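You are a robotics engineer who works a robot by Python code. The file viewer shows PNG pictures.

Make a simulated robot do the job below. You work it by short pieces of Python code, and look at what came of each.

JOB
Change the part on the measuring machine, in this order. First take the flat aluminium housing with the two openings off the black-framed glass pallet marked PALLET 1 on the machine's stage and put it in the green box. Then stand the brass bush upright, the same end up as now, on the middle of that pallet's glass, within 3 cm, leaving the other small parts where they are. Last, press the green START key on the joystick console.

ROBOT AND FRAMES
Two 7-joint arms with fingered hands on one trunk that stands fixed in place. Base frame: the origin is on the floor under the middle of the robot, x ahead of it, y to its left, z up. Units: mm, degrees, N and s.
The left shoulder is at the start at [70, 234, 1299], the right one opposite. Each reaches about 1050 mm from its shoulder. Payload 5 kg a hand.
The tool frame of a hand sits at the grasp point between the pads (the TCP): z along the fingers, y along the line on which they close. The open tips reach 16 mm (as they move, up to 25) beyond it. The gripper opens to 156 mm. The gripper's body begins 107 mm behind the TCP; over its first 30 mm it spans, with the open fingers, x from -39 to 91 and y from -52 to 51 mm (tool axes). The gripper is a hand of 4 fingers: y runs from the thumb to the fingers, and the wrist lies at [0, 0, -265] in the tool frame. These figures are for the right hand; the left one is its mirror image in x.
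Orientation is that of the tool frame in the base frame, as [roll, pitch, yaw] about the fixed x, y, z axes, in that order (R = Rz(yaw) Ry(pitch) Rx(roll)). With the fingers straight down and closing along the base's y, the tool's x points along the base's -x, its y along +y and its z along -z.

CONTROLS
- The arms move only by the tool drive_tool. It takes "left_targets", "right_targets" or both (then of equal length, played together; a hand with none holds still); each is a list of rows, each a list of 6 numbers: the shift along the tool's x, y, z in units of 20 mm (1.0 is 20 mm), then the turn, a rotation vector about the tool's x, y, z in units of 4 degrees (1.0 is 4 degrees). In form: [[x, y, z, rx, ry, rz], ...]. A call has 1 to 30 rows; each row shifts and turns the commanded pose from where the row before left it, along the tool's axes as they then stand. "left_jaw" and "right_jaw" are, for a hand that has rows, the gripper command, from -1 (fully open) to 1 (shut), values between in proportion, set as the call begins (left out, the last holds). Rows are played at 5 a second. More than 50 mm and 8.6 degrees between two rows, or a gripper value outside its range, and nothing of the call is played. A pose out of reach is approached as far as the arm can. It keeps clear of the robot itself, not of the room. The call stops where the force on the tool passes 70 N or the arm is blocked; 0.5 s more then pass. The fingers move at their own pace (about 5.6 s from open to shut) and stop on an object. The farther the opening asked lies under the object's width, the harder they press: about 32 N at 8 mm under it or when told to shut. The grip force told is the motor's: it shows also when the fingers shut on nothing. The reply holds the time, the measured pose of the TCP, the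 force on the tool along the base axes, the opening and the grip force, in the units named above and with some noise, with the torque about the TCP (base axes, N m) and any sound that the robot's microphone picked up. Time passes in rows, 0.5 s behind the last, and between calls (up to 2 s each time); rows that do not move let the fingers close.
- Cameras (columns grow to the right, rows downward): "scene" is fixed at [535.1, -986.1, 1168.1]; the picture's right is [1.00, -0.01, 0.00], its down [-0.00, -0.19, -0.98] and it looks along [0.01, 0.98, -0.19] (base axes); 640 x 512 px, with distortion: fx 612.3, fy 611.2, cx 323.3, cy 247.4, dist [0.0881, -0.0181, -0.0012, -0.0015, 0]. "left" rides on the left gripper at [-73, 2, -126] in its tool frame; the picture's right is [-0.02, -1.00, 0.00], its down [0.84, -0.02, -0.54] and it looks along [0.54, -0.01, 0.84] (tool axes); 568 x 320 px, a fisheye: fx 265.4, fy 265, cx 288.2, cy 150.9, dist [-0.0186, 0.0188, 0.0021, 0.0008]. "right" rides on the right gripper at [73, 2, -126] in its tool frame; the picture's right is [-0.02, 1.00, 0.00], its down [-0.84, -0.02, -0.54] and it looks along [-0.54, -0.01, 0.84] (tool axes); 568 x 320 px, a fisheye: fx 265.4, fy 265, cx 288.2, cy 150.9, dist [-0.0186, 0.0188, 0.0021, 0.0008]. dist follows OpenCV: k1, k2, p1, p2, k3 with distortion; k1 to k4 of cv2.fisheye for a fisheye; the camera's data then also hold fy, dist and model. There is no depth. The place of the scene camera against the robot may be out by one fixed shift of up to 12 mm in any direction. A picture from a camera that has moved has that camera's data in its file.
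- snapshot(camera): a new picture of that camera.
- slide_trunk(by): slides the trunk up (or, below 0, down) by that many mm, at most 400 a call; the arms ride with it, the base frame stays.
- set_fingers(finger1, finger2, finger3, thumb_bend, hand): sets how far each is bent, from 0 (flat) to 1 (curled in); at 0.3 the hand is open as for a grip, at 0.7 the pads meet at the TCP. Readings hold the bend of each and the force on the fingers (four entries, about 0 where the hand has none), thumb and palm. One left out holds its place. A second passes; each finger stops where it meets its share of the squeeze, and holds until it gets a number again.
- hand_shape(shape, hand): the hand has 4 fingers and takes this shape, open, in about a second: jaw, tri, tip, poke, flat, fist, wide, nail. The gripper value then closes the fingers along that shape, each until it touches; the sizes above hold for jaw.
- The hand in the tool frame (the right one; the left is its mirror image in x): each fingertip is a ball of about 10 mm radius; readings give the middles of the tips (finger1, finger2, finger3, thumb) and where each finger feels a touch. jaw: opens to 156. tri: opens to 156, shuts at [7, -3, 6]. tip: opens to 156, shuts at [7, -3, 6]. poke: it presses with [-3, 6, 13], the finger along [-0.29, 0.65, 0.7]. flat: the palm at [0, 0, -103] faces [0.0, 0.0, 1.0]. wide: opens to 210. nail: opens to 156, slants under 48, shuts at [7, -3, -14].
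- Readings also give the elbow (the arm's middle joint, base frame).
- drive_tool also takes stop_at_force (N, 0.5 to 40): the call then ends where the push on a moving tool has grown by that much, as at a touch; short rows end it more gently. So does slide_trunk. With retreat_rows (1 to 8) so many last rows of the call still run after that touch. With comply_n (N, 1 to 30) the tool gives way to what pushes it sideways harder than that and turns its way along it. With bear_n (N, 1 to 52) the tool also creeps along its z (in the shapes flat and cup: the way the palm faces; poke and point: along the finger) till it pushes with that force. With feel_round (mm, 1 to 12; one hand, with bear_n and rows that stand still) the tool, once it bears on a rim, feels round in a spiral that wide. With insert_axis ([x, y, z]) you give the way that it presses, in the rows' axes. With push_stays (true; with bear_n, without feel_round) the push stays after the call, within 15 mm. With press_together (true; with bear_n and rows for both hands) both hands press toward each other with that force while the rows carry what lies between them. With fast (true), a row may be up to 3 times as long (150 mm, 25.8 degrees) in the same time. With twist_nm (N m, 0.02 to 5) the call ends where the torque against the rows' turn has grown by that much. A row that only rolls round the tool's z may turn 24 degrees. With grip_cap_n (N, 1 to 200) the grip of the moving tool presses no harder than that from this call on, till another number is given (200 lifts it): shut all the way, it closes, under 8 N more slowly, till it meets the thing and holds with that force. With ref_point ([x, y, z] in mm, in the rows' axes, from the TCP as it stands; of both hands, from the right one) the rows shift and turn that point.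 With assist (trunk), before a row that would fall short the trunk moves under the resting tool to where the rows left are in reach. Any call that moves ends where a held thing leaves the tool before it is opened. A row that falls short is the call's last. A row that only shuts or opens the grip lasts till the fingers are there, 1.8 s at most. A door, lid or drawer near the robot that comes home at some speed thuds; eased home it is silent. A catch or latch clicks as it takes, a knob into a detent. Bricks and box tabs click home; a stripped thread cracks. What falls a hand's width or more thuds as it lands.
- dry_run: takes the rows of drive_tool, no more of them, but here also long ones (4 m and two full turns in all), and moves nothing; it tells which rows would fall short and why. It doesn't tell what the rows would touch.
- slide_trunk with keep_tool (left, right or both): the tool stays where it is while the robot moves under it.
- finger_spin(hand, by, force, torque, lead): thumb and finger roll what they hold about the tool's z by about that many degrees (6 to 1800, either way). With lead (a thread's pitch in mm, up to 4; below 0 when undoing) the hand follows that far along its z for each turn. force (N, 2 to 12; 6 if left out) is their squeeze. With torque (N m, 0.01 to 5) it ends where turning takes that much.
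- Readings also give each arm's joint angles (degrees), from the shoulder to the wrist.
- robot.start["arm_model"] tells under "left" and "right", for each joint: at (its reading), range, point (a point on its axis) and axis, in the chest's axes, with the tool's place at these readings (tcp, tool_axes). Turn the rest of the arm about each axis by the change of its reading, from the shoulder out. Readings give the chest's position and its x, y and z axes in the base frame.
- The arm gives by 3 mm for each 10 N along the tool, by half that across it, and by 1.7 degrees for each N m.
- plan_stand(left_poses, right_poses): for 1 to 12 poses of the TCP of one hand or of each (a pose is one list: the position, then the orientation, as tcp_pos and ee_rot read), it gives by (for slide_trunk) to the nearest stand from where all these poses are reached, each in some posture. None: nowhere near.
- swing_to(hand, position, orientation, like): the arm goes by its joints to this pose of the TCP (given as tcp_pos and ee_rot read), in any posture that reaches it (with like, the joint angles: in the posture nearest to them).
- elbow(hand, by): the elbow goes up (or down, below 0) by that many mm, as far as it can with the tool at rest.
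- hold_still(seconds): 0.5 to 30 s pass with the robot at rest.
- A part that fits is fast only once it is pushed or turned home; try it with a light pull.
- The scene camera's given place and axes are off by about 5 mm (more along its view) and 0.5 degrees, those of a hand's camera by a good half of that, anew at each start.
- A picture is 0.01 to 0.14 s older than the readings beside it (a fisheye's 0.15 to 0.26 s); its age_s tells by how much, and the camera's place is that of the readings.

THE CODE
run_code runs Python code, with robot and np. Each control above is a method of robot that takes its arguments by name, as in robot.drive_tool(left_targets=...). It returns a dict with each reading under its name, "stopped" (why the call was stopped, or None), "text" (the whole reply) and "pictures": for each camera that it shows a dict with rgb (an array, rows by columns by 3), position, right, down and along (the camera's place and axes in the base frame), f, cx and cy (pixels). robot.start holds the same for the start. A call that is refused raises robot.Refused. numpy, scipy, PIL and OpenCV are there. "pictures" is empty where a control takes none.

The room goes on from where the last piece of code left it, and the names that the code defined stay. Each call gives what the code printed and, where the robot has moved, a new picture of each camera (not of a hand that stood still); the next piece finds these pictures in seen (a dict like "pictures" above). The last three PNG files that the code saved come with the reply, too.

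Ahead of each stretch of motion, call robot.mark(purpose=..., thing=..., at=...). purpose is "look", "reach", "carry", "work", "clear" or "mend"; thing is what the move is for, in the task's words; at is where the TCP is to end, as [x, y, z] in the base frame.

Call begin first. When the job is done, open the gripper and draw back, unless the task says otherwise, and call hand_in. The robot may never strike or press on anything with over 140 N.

Request:
begin()

```text
The code runs in /workdir/runs/start0.
time_s: 0.0
left_tcp_pos: [649.5, 257.5, 1196.4]
left_ee_rot: [180.0, 0.0, -180.0]
left_wrist_force: [-0.3, 0.2, -0.6]
left_torque: [-0.01, 0.03, 0.01]
left_finger_gap: 156.2
left_grasp_force: 0.0
left_shape: jaw
left_bend: [0.3, 0.3, 0.3, 0.3]
left_finger forces: [0.0, 0.1, 0.0, 0.0, 0.0, 0.1]
left_fingertips: [[-21.8, 86.9, 6.2], [21.5, 88.0, 6.8], [21.6, -87.5, 6.3], [-22.1, -88.3, 6.1]]
left_joint angles: [87.7, 48.9, -65.2, 79.4, -96.0, 112.3, -61.0]
left_elbow: [322.9, 479.0, 1304.2]
right_tcp_pos: [517.6, -131.6, 1262.1]
right_ee_rot: [-180.0, 0.0, -180.0]
right_wrist_force: [0.8, -0.5, 0.1]
right_torque: [0.03, 0.01, 0.04]
right_finger_gap: 155.8
right_grasp_force: 0.0
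right_shape: jaw
right_bend: [0.3, 0.3, 0.3, 0.3]
right_finger forces: [0.0, 0.1, 0.0, 0.1, 0.0, 0.1]
right_fingertips: [[22.9, 87.3, 6.7], [-21.4, 86.6, 5.9], [-22.3, -87.1, 5.6], [21.9, -87.6, 6.2]]
right_joint angles: [95.3, 47.4, -63.0, 117.7, 109.0, -115.2, -14.6]
right_elbow: [326.7, -470.6, 1337.7]
trunk travel left (down, up): [-685.0, 255.0]
chest position: [0.1, -1.1, 1299.6]
chest axes: [[1.0, 0.0, -0.0002], [0.0, 1.0, 0.0], [0.0002, 0.0, 1.0]]
at 0 s; pictures: scene, right, left
```

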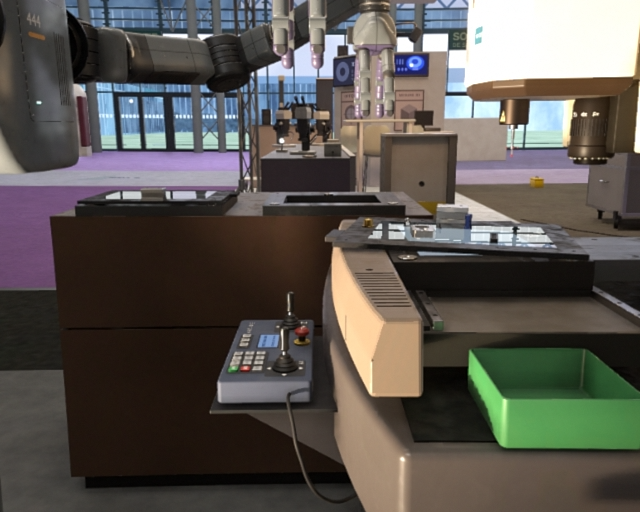

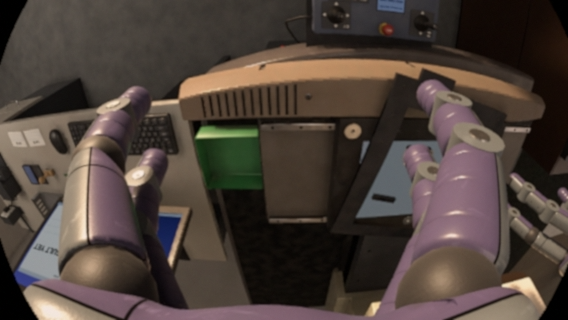

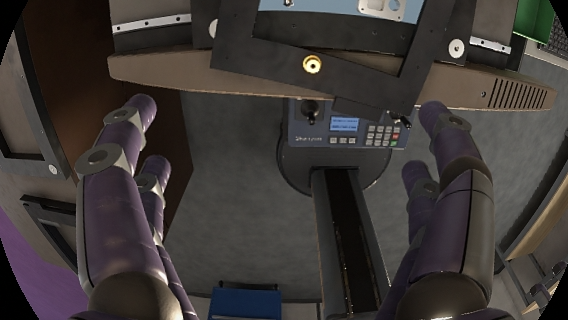

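```python
import cv2, os
from PIL import Image
S=robot.start
print(S.keys())
for k,p in S['pictures'].items():
    print(k,{a:(b if a!='rgb' else b.shape) for a,b in p.items()})
print(S['arm_model'])
def up(rgb,name,box=None,s=3):
    im=Image.fromarray(rgb)
    if box: im=im.crop(box)
    im=im.resize((int(im.width*s),int(im.height*s)),Image.BICUBIC); im.save(name)
up(S['pictures']['scene']['rgb'],'a.png',(300,160,620,300),5)
up(S['pictures']['left']['rgb'],'b.png',None,3)
up(S['pictures']['right']['rgb'],'c.png',None,3)
```

```text
dict_keys(['stopped', 'text', 'time_s', 'left_tcp_pos', 'left_ee_rot', 'left_wrist_force', 'left_torque', 'left_finger_gap', 'left_grasp_force', 'left_shape', 'left_bend', 'left_finger forces', 'left_fingertips', 'left_joint angles', 'left_elbow', 'right_tcp_pos', 'right_ee_rot', 'right_wrist_force', 'right_torque', 'right_finger_gap', 'right_grasp_force', 'right_shape', 'right_bend', 'right_finger forces', 'right_fingertips', 'right_joint angles', 'right_elbow', 'trunk travel left (down, up)', 'chest position', 'chest axes', 'pictures', 'arm_model'])
scene {'position': array([ 535.1, -986.1, 1168.1]), 'right': array([ 0.9999, -0.0134,  0.    ]), 'down': array([-0.0026, -0.1934, -0.9811]), 'along': array([ 0.0131,  0.981 , -0.1935]), 'f': 612.3, 'cx': 323.3, 'cy': 247.4, 'fy': 611.2, 'dist': array([ 0.0881, -0.0181, -0.0012, -0.0015,  0.    ]), 'model': 'radial', 'age_s': 0.028, 'rgb': (512, 640, 3)}
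right {'position': array([ 445.3, -129.3, 1388.3]), 'right': array([ 0.0227,  0.9997, -0.001 ]), 'down': array([ 0.8384, -0.0185,  0.5448]), 'along': array([ 0.5446, -0.0132, -0.8386]), 'f': 265.4, 'cx': 288.2, 'cy': 150.9, 'fy': 265.0, 'dist': array([-0.0186,  0.0188,  0.0021,  0.0008]), 'model': 'fisheye', 'age_s': 0.199, 'rgb': (320, 568, 3)}
left {'position': array([ 724.2,  259.8, 1320.4]), 'right': array([ 2.450e-02, -9.997e-01, -2.000e-04]), 'down': array([-0.8383, -0.0207,  0.5449]), 'along': array([-0.5447, -0.0132, -0.8385]), 'f': 265.4, 'cx': 288.2, 'cy': 150.9, 'fy': 265.0, 'dist': array([-0.0186,  0.0188,  0.0021,  0.0008]), 'model': 'fisheye', 'age_s': 0.222, 'rgb': (320, 568, 3)}
{'left': {'at': [87.73, 48.89, -65.25, 79.4, -96.05, 112.33, -61.0], 'range': [[-66.0, 170.0], [-23.0, 147.0], [-147.0, 147.0], [2.0, 144.0], [-164.0, 164.0], [-115.0, 115.0], [-172.0, 172.0]], 'point': [[69.8, 156.9, 0.1], [69.8, 233.5, 0.1], [139.0, 313.0, -2.6], [323.6, 478.7, 3.8], [450.0, 446.0, 52.0], [649.6, 257.8, 161.2], [649.7, 257.8, 106.2]], 'axis': [[0.0, -1.0, 0.0], [0.0394, 0.0, 0.9992], [-0.657, -0.7534, 0.0259], [0.2794, -0.2753, -0.9199], [-0.8091, 0.4483, -0.3799], [0.4847, 0.8747, 0.0], [-0.0001, 0.0, 1.0]], 'slides': [False, False, False, False, False, False, False], 'tcp': [649.7, 257.8, -103.4], 'tool_axes': [[-1.0, -0.0002, -0.0001], [-0.0002, 1.0, 0.0], [0.0001, 0.0, -1.0]]}, 'right': {'at': [95.34, 47.38, -62.99, 117.68, 108.95, -115.17, -14.6], 'range': [[-66.0, 170.0], [-23.0, 147.0], [-147.0, 147.0], [2.0, 144.0], [-164.0, 164.0], [-115.0, 115.0], [-172.0, 172.0]], 'point': [[69.8, -157.0, 0.1], [69.8, -233.6, 0.1], [140.8, -311.2, 6.7], [326.7, -472.4, 39.1], [386.4, -366.1, 106.3], [517.4, -131.5, 228.5], [517.4, -131.5, 173.5]], 'axis': [[0.0, -1.0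, 0.0], [0.0932, 0.0, -0.9956], [0.6742, -0.7359, 0.0631], [-0.4158, -0.3075, 0.8559], [0.2274, 0.876, 0.4253], [0.9679, -0.2514, 0.0003], [0.0003, -0.0001, -1.0]], 'slides': [False, False, False, False, False, False, False], 'tcp': [517.5, -131.5, -36.1], 'tool_axes': [[-1.0, -0.0007, -0.0003], [-0.0007, 1.0, -0.0001], [0.0003, -0.0001, -1.0]]}}
at 0 s; pictures: a.png, b.png, c.png
```

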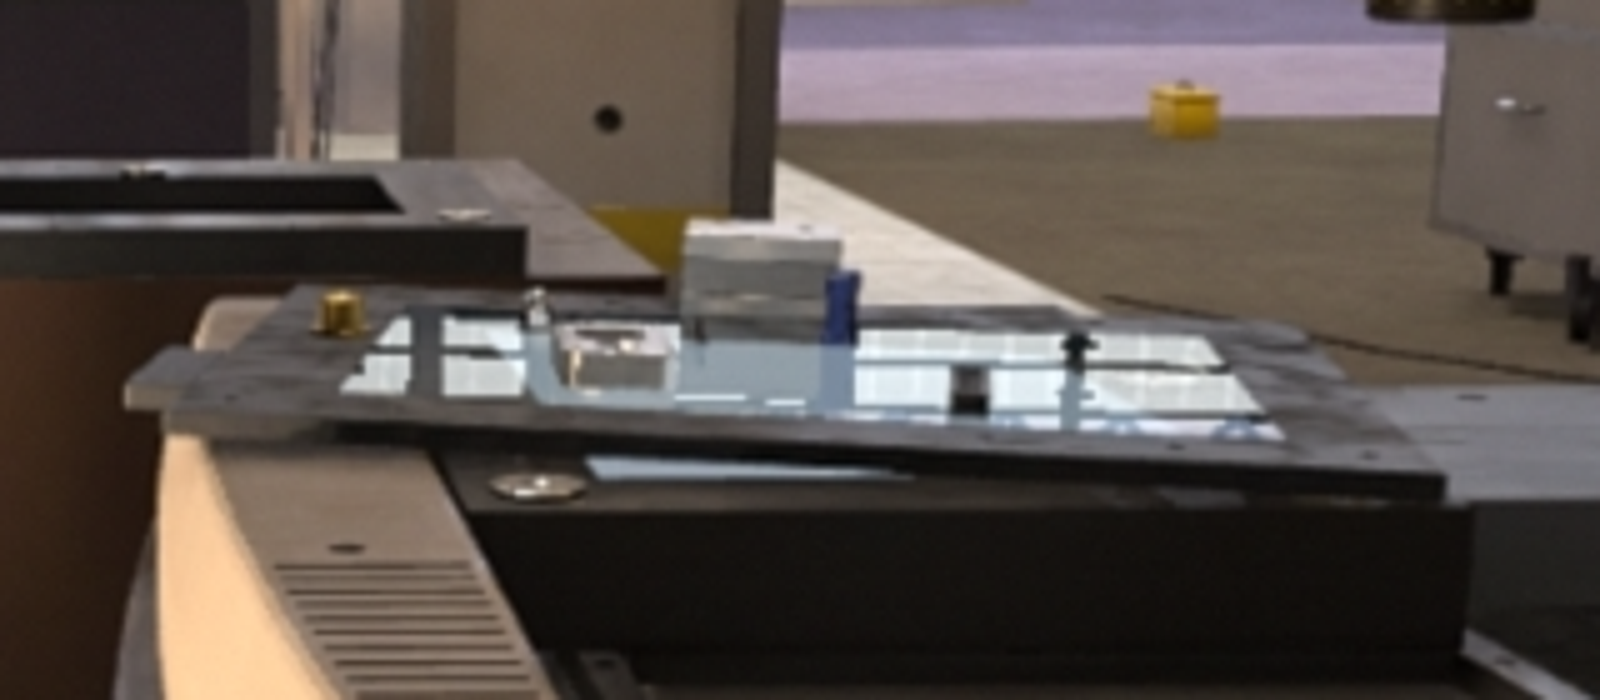

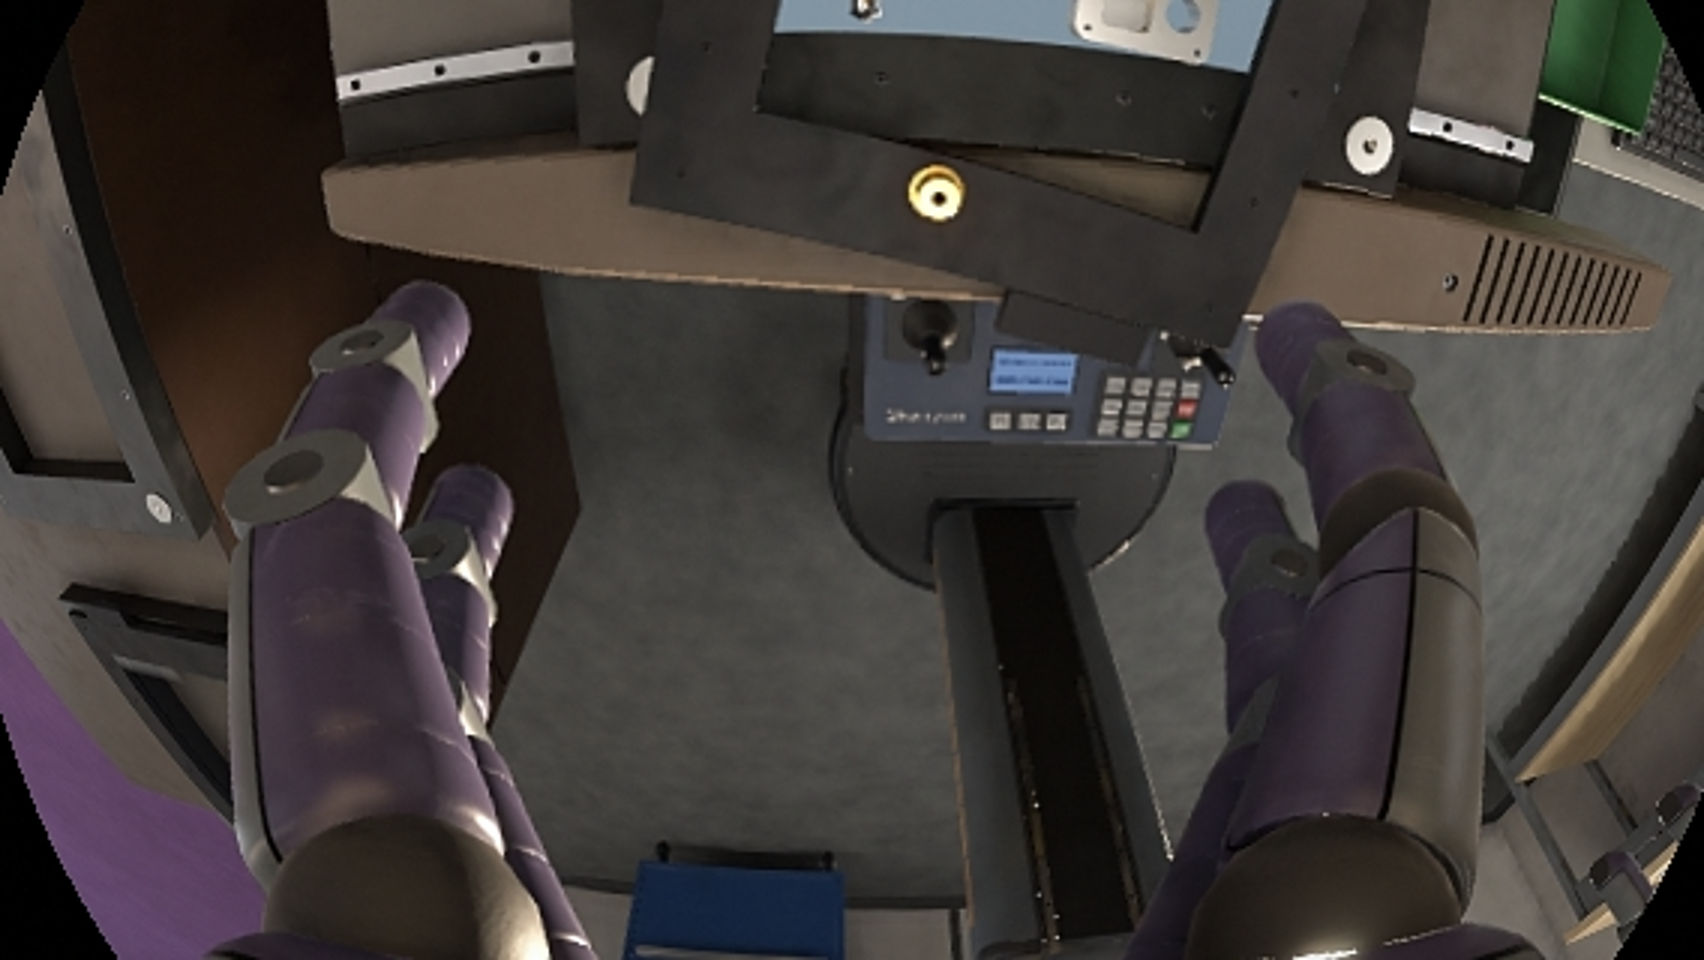

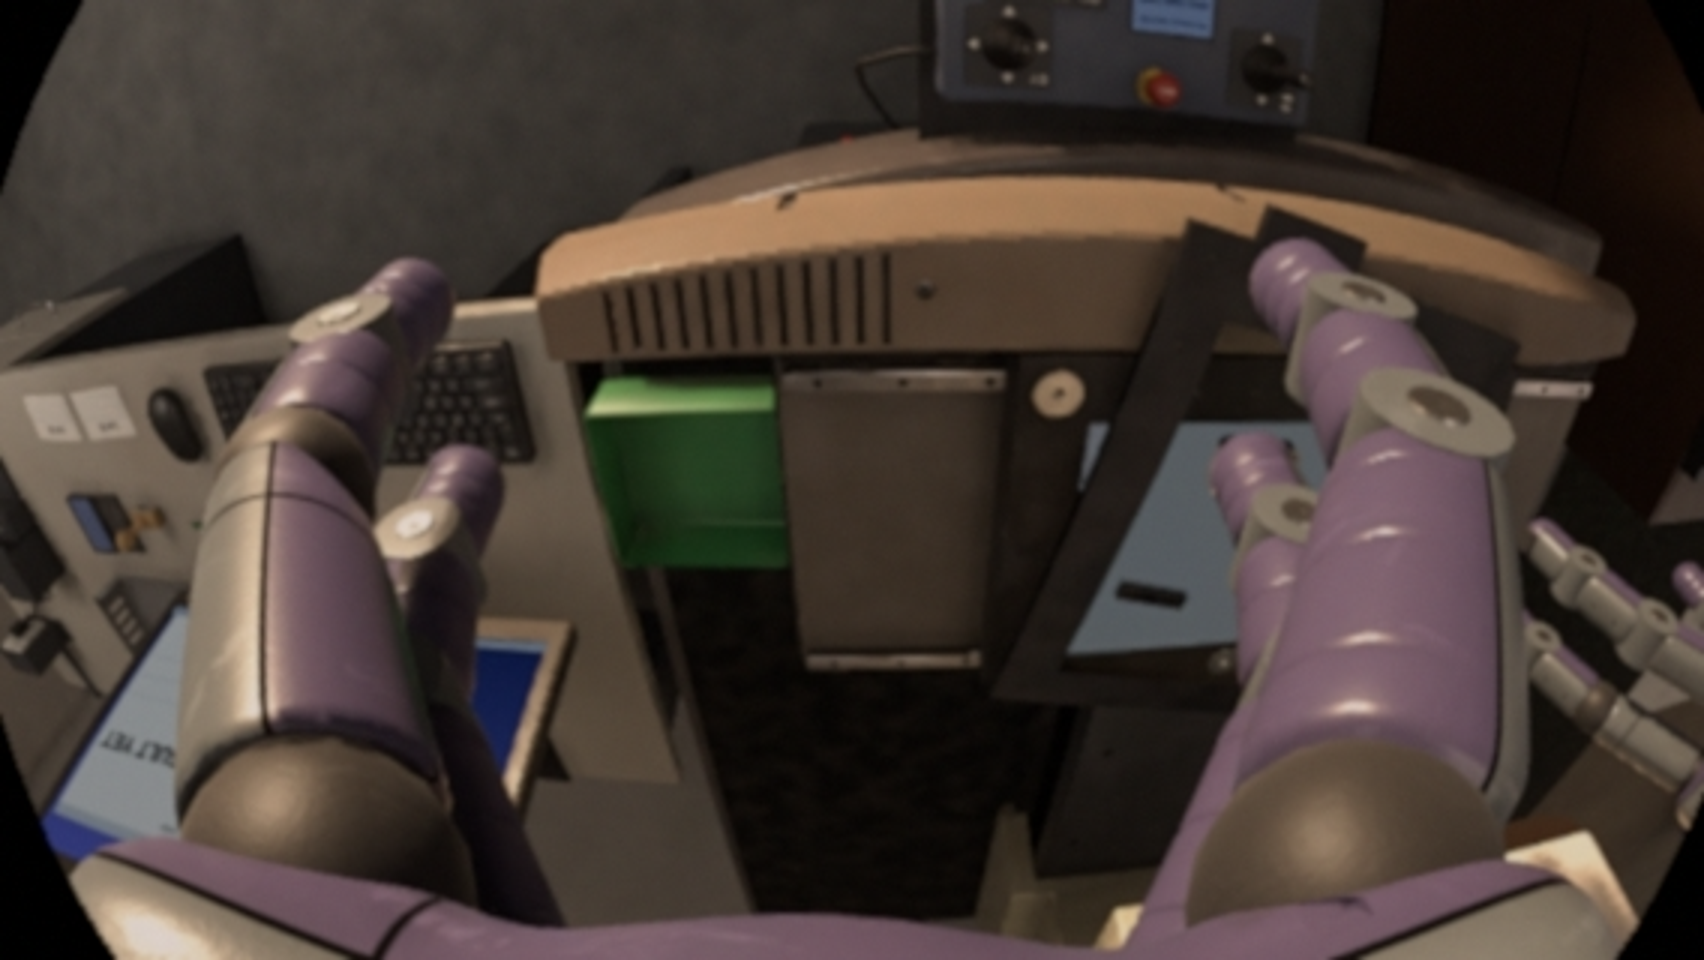

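```python
from scipy.spatial.transform import Rotation as Rot
def ray(p,u,v):
    K=np.array([[p['f'],0,p['cx']],[0,p['fy'],p['cy']],[0,0,1.]])
    pt=np.array([[[u,v]]],float)
    if p['model']=='fisheye':
        xd=(u-p['cx'])/p['f']; yd=(v-p['cy'])/p['fy']; td=np.hypot(xd,yd); k=p['dist']; t=td
        for _ in range(30):
            t-= (t*(1+k[0]*t**2+k[1]*t**4+k[2]*t**6+k[3]*t**8)-td)/(1+3*k[0]*t**2+5*k[1]*t**4+7*k[2]*t**6+9*k[3]*t**8)
        c=np.array([np.sin(t)*xd/max(td,1e-9),np.sin(t)*yd/max(td,1e-9),np.cos(t)])
    else:
        n=cv2.undistortPoints(pt,K,np.array(p['dist']))[0,0]; c=np.array([n[0],n[1],1])
    d=c[0]*p['right']+c[1]*p['down']+c[2]*p['along']
    return np.array(p['position'],float),d/np.linalg.norm(d)
def proj(p,X):
    X=np.atleast_2d(np.array(X,float))-p['position']
    c=np.stack([X@p['right'],X@p['down'],X@p['along']],1)
    k=p['dist']
    if p['model']=='fisheye':
        r=np.hypot(c[:,0],c[:,1]); t=np.arctan2(r,c[:,2]); td=t*(1+k[0]*t**2+k[1]*t**4+k[2]*t**6+k[3]*t**8)
        x=td*c[:,0]/np.maximum(r,1e-9); y=td*c[:,1]/np.maximum(r,1e-9)
    else:
        a=c[:,0]/c[:,2]; b=c[:,1]/c[:,2]; r2=a*a+b*b; g=1+k[0]*r2+k[1]*r2**2+k[4]*r2**3
        x=a*g+2*k[2]*a*b+k[3]*(r2+2*a*a); y=b*g+k[2]*(r2+2*b*b)+2*k[3]*a*b
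    return np.stack([p['f']*x+p['cx'],p['fy']*y+p['cy']],1)
def onz(p,u,v,z):
    o,d=ray(p,u,v); return o+d*(z-o[2])/d[2]
def tri(*obs):
    A=np.zeros((3,3));b=np.zeros(3);rs=[ray(*o) for o in obs]
    for o,d in rs:
        M=np.eye(3)-np.outer(d,d);A+=M;b+=M@o
    X=np.linalg.solve(A,b)
    return X.round(1),[round(float(np.linalg.norm(np.cross(X-o,d))),1) for o,d in rs]
P0=S['pictures']; sc,L0,R0=P0['scene'],P0['left'],P0['right']
def f3(u,v): return ((u+.5)/3-.5,(v+.5)/3-.5)
def fa(u,v): return (300+(u+.5)/5-.5,160+(v+.5)/5-.5)
print('bush top',tri((sc,*fa(342,294)),(L0,*f3(938,198))))
print('washer',tri((sc,*fa(538,486)),(L0,*f3(1369,146)),(R0,*f3(1058,393))))
print('pallet front right corner',tri((sc,*fa(163,410)),(L0,*f3(1232,346)),(R0,*f3(1190,220))))
print('pallet front left',tri((sc,*fa(297,286)),(L0,*f3(632,203))))
print('pallet back right',tri((sc,*fa(1444,476)),(R0,*f3(992,697))))
print('estop',tri((sc,302,330),(R0,*f3(1163,90))))
print('green key',tri((sc,233,369),(L0,*f3(1181,430))))
print('box corner front right',tri((sc,508,399),(R0,*f3(586,415))))
up(sc['rgb'],'a.png',(200,280,340,420),8)
up(L0['rgb'],'b.png',(270,0,430,160),7)
up(sc['rgb'],'c.png',None,2.5)
```

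```text
bush top (array([639.9, 226.9, 988.1]), [0.9, 0.9])
washer (array([684.3,  -8.3, 954.9]), [4.3, 5.2, 5.1])
pallet front right corner (array([564.8,  58.6, 967.4]), [4.8, 4.5, 5.0])
pallet front left (array([632.4, 364.9, 971.1]), [0.3, 0.3])
pallet back right (array([964.2, -36.4, 966.9]), [0.9, 0.9])
estop (array([508.3,  92.2, 799.9]), [2.0, 2.0])
green key (array([397.8, -17.7, 770.6]), [0.1, 0.1])
box corner front right (array([ 743. , -356.4,  872.3]), [3.2, 3.2])
at 0 s; pictures: a.png, b.png, c.png
```

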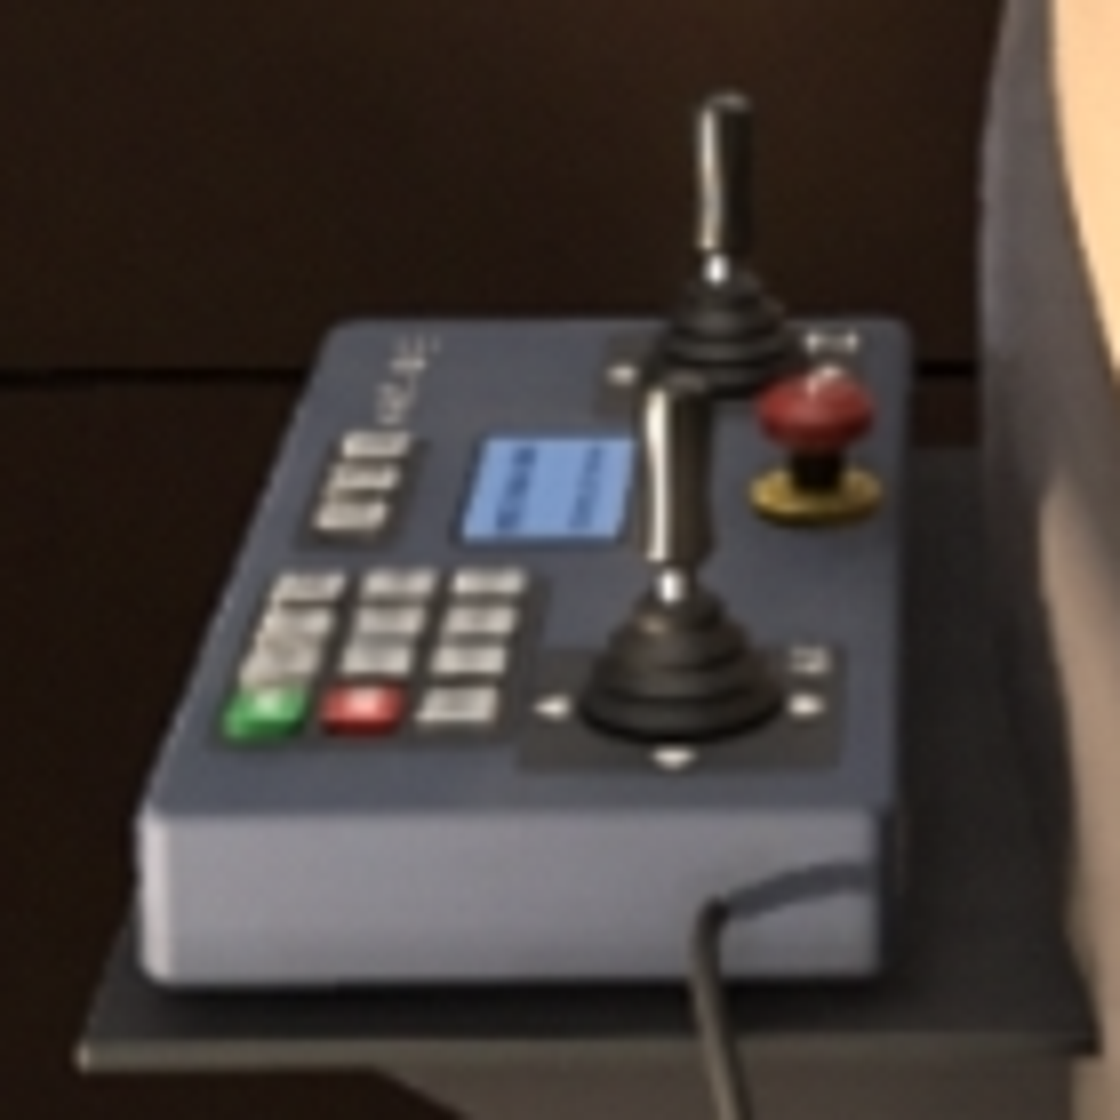

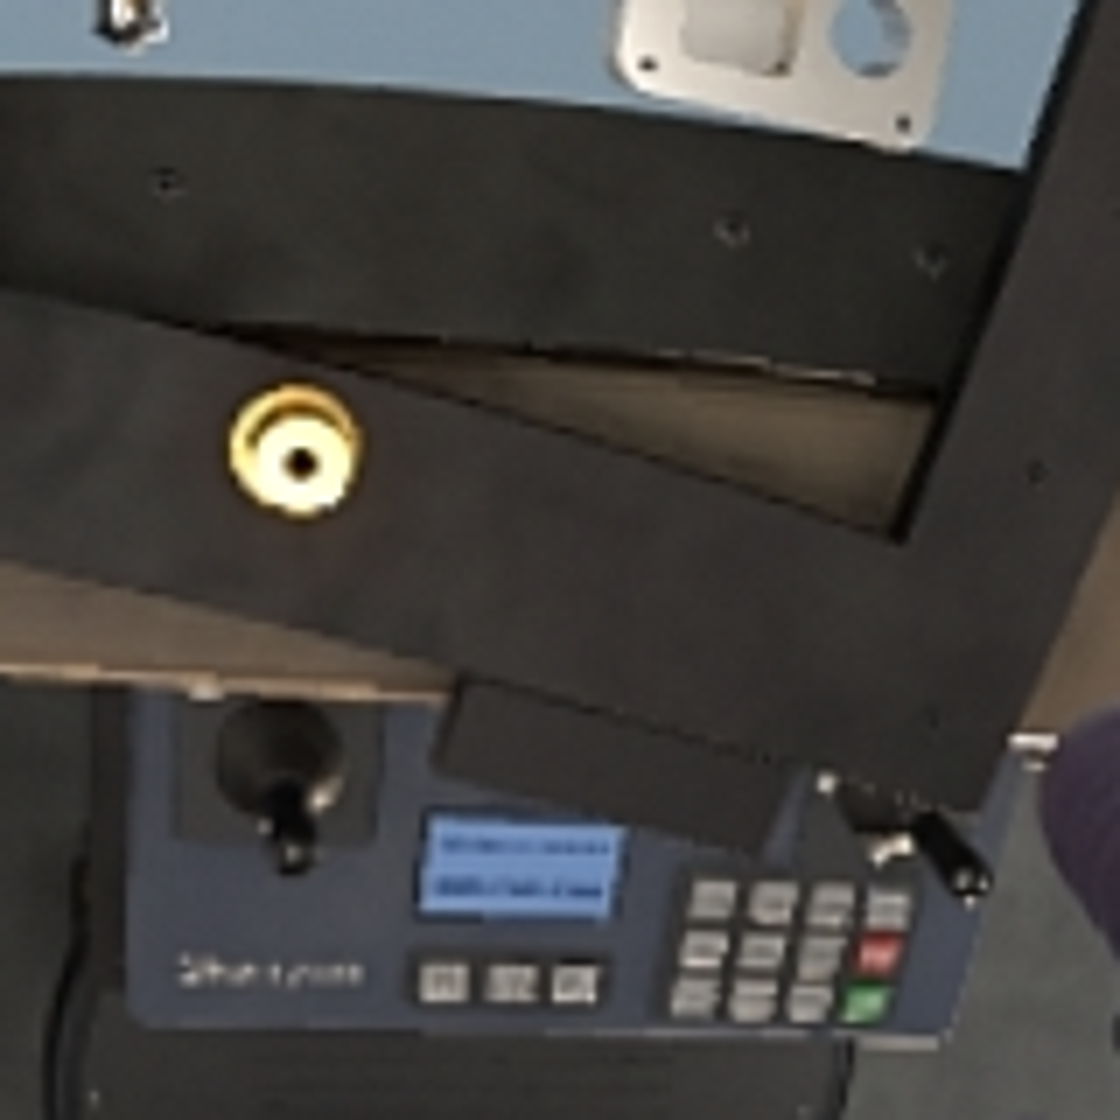

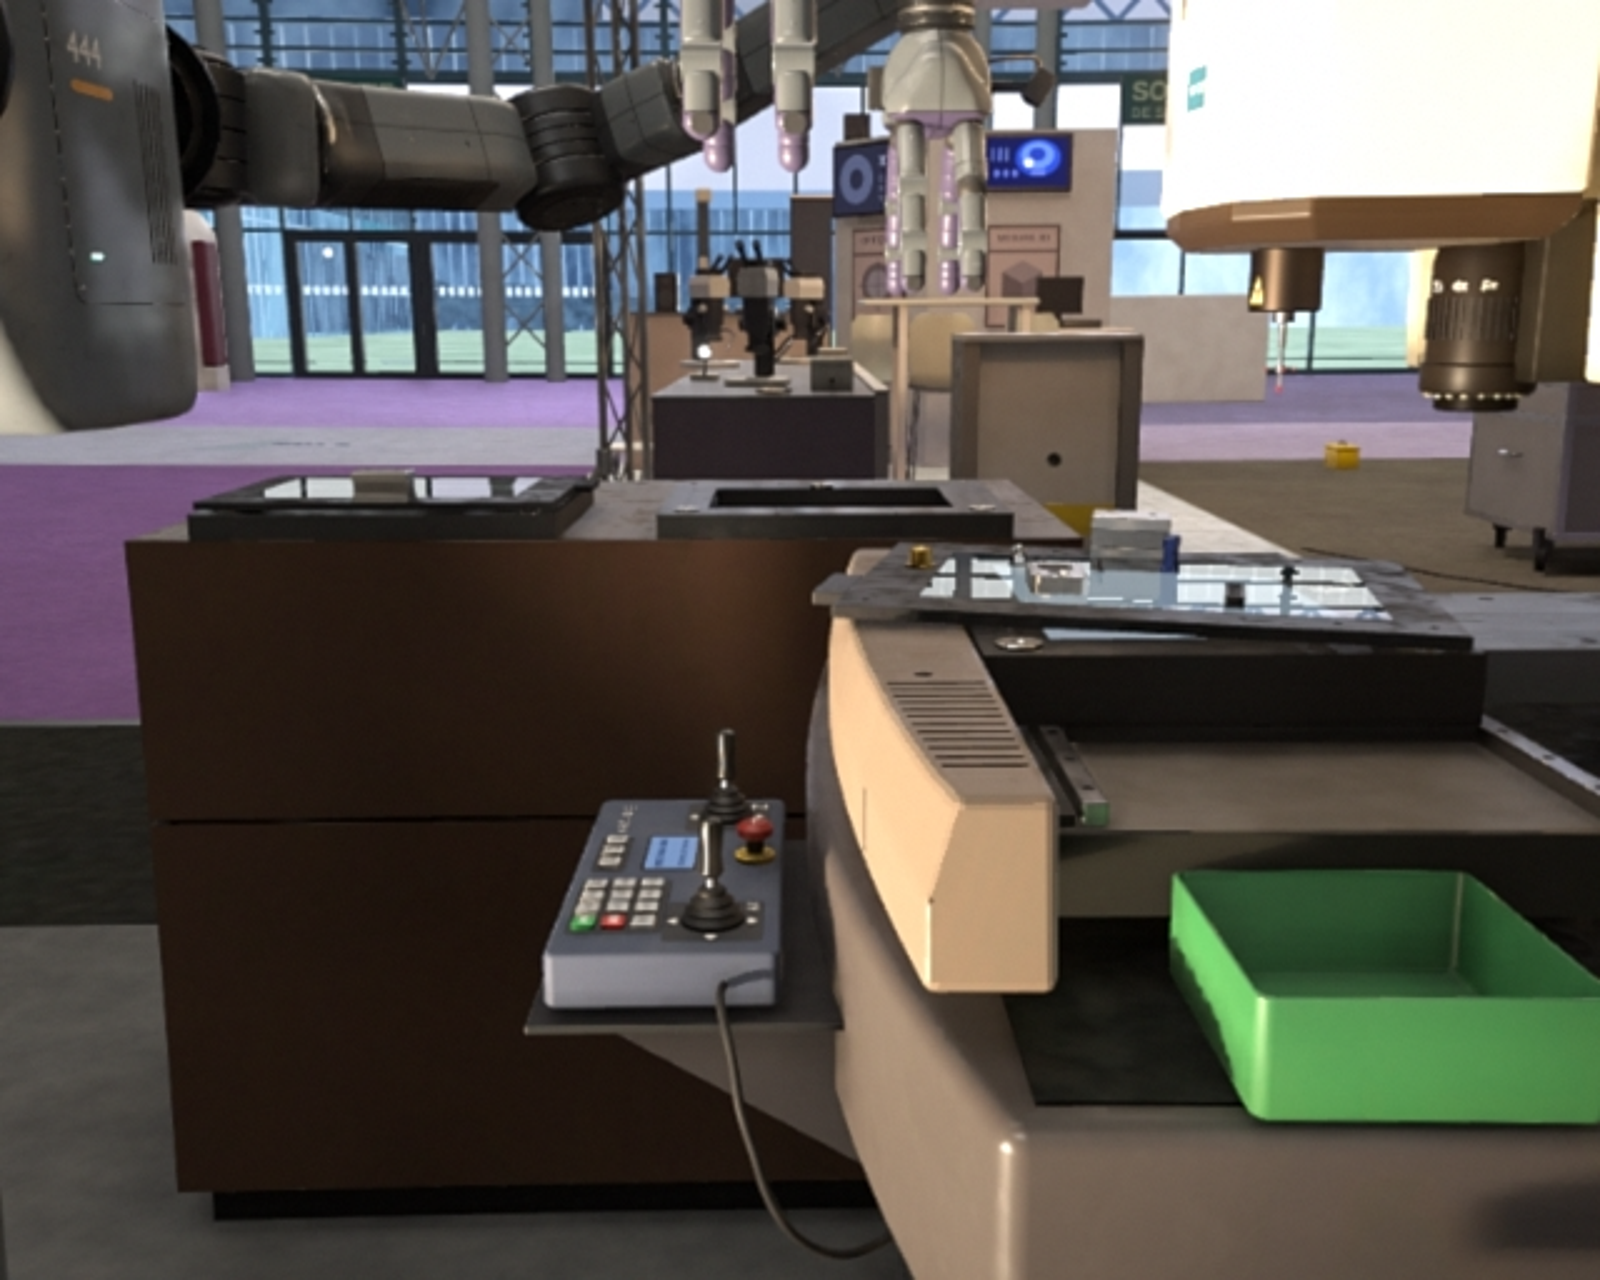

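```python
def avg(cam,n=6):
    ps=[robot.snapshot(camera=cam)['pictures'][cam] for _ in range(n)]
    p=dict(ps[-1]); p['rgb']=np.mean([q['rgb'].astype(float) for q in ps],0).round().astype(np.uint8)
    for k in ('position','right','down','along'): p[k]=np.mean([q[k] for q in ps],0)
    return p
sc=avg('scene');L0=avg('left');R0=avg('right')
print(L0['position'],R0['position'],sc['position'])
def topdown(p,z,x0,x1,y0,y1,name,s=2,grid=50,gain=1.0):
    xs=np.arange(x1,x0,-1/s); ys=np.arange(y1,y0,-1/s)
    Y,X=np.meshgrid(ys,xs)
    uv=proj(p,np.stack([X.ravel(),Y.ravel(),np.full(X.size,z)],1)).astype(np.float32)
    im=cv2.remap(p['rgb'],uv[:,0].reshape(X.shape),uv[:,1].reshape(X.shape),cv2.INTER_CUBIC)
    im=(255*(im/255.)**(1/gain)).astype(np.uint8)
    ov=im.copy()
    for x in range(int(np.ceil(x0/grid))*grid,int(x1)+1,grid):
        r=int(round((x1-x)*s)); cv2.line(ov,(0,r),(im.shape[1],r),(255,255,0),1); 
    for y in range(int(np.ceil(y0/grid))*grid,int(y1)+1,grid):
        c=int(round((y1-y)*s)); cv2.line(ov,(c,0),(c,im.shape[0]),(255,255,0),1)
    im=cv2.addWeighted(im,.7,ov,.3,0)
    for x in range(int(np.ceil(x0/grid))*grid,int(x1)+1,grid):
        cv2.putText(im,str(x),(2,int((x1-x)*s)-2),0,.45,(255,60,60),1)
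    for y in range(int(np.ceil(y0/grid))*grid,int(y1)+1,grid):
        cv2.putText(im,str(y),(int((y1-y)*s)+2,12),0,.45,(255,60,60),1)
    Image.fromarray(im).save(name)
topdown(L0,970,520,800,-50,420,'a.png',3,gain=1.3)
topdown(R0,970,520,1100,-100,420,'b.png',2,gain=1.5)
up(sc['rgb'],'c.png',(350,190,550,260),8)
```

```text
[ 724.2  259.8 1320.4] [ 445.3 -129.3 1388.3] [ 535.1 -986.1 1168.1]
at 0 s; pictures: a.png, b.png, c.png
```

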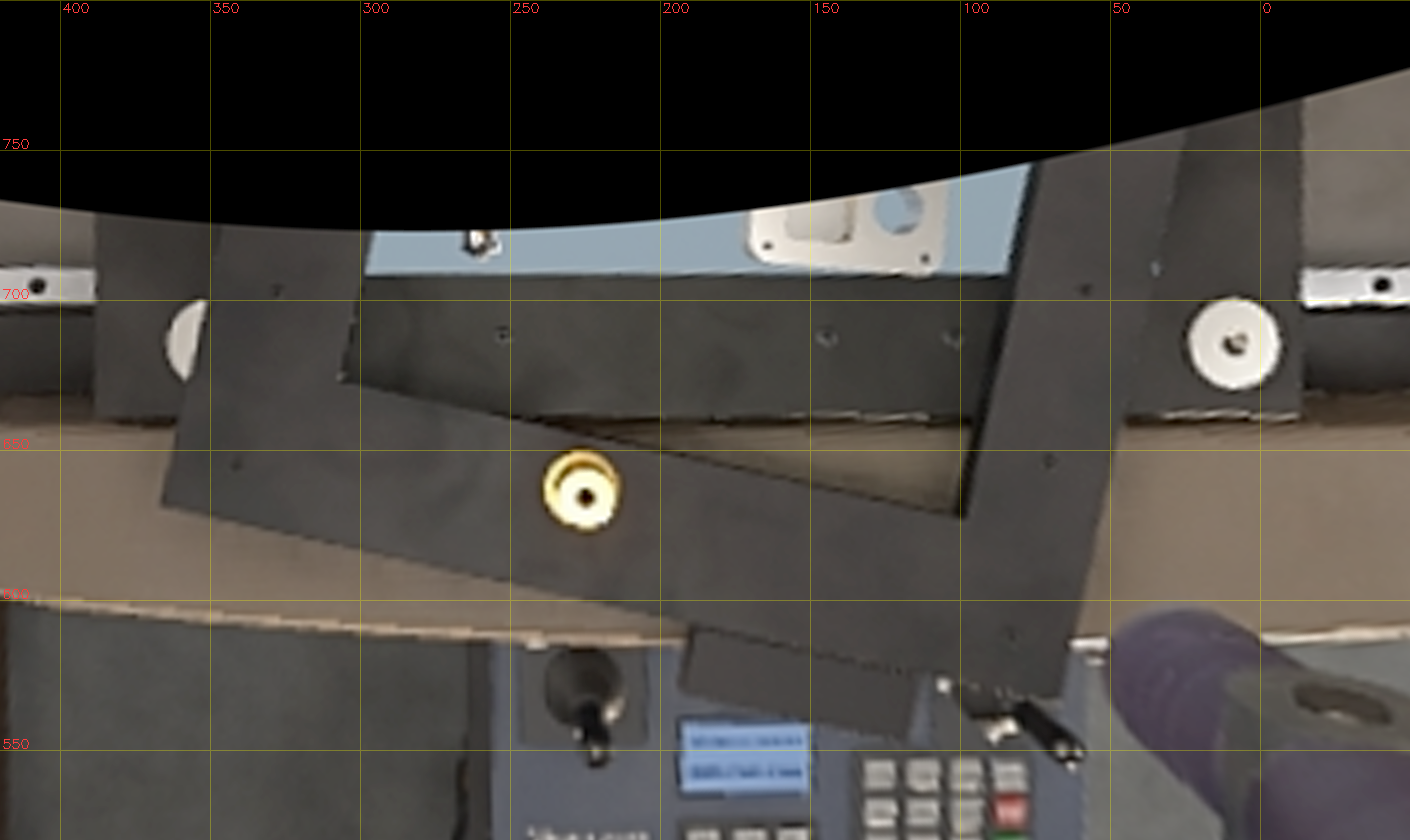

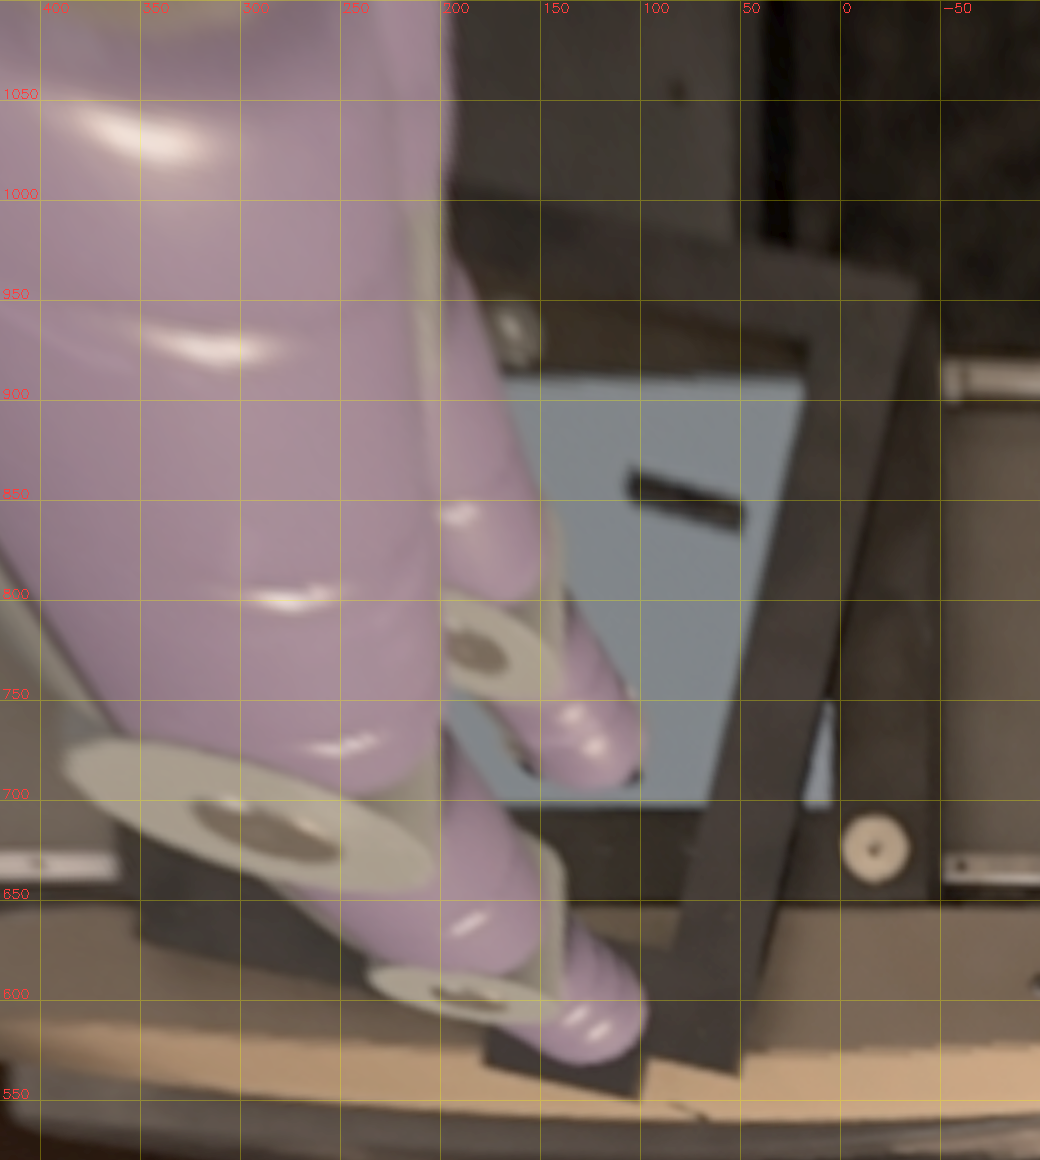

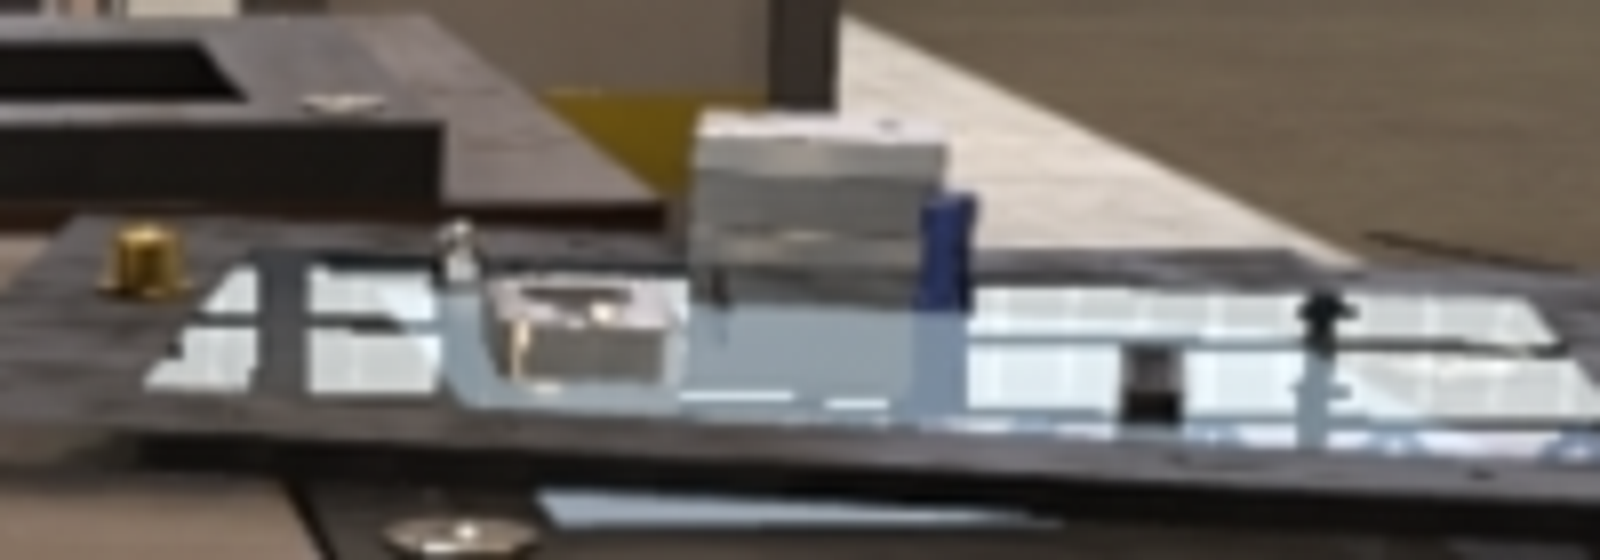

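```python
def upg(p,name,box,s,gain=1.0,pts=None,step=10):
    x0,y0,x1,y1=box
    im=Image.fromarray(p['rgb']).crop(box).resize((int((x1-x0)*s),int((y1-y0)*s)),Image.BICUBIC)
    im=(255*(np.array(im)/255.)**(1/gain)).astype(np.uint8)
    for x in range(int(np.ceil(x0/step))*step,x1,step):
        c=int((x+.5-x0)*s); cv2.line(im,(c,0),(c,6),(255,255,0),1); cv2.putText(im,str(x),(c-12,18),0,.4,(255,255,0),1)
    for y in range(int(np.ceil(y0/step))*step,y1,step):
        c=int((y+.5-y0)*s); cv2.line(im,(0,c),(6,c),(255,255,0),1); cv2.putText(im,str(y),(8,c+4),0,.4,(255,255,0),1)
    if pts is not None:
        for u,v in proj(p,pts):
            cv2.drawMarker(im,(int((u+.5-x0)*s),int((v+.5-y0)*s)),(0,255,0),cv2.MARKER_CROSS,12,1)
    Image.fromarray(im).save(name)
def RM(e): return Rot.from_euler('xyz',e,degrees=True).as_matrix()
def tips(r,h): return np.array(r[h+'_tcp_pos'])+np.array(r[h+'_fingertips'])@RM(r[h+'_ee_rot']).T
T=np.vstack([tips(S,'left'),tips(S,'right')])
upg(sc,'a.png',(260,20,420,130),9,pts=T)
upg(R0,'b.png',(290,60,568,320),5,1.6,pts=T,step=20)
upg(sc,'c.png',(440,0,640,180),6)
```

```text
at 0 s; pictures: a.png, b.png, c.png
```

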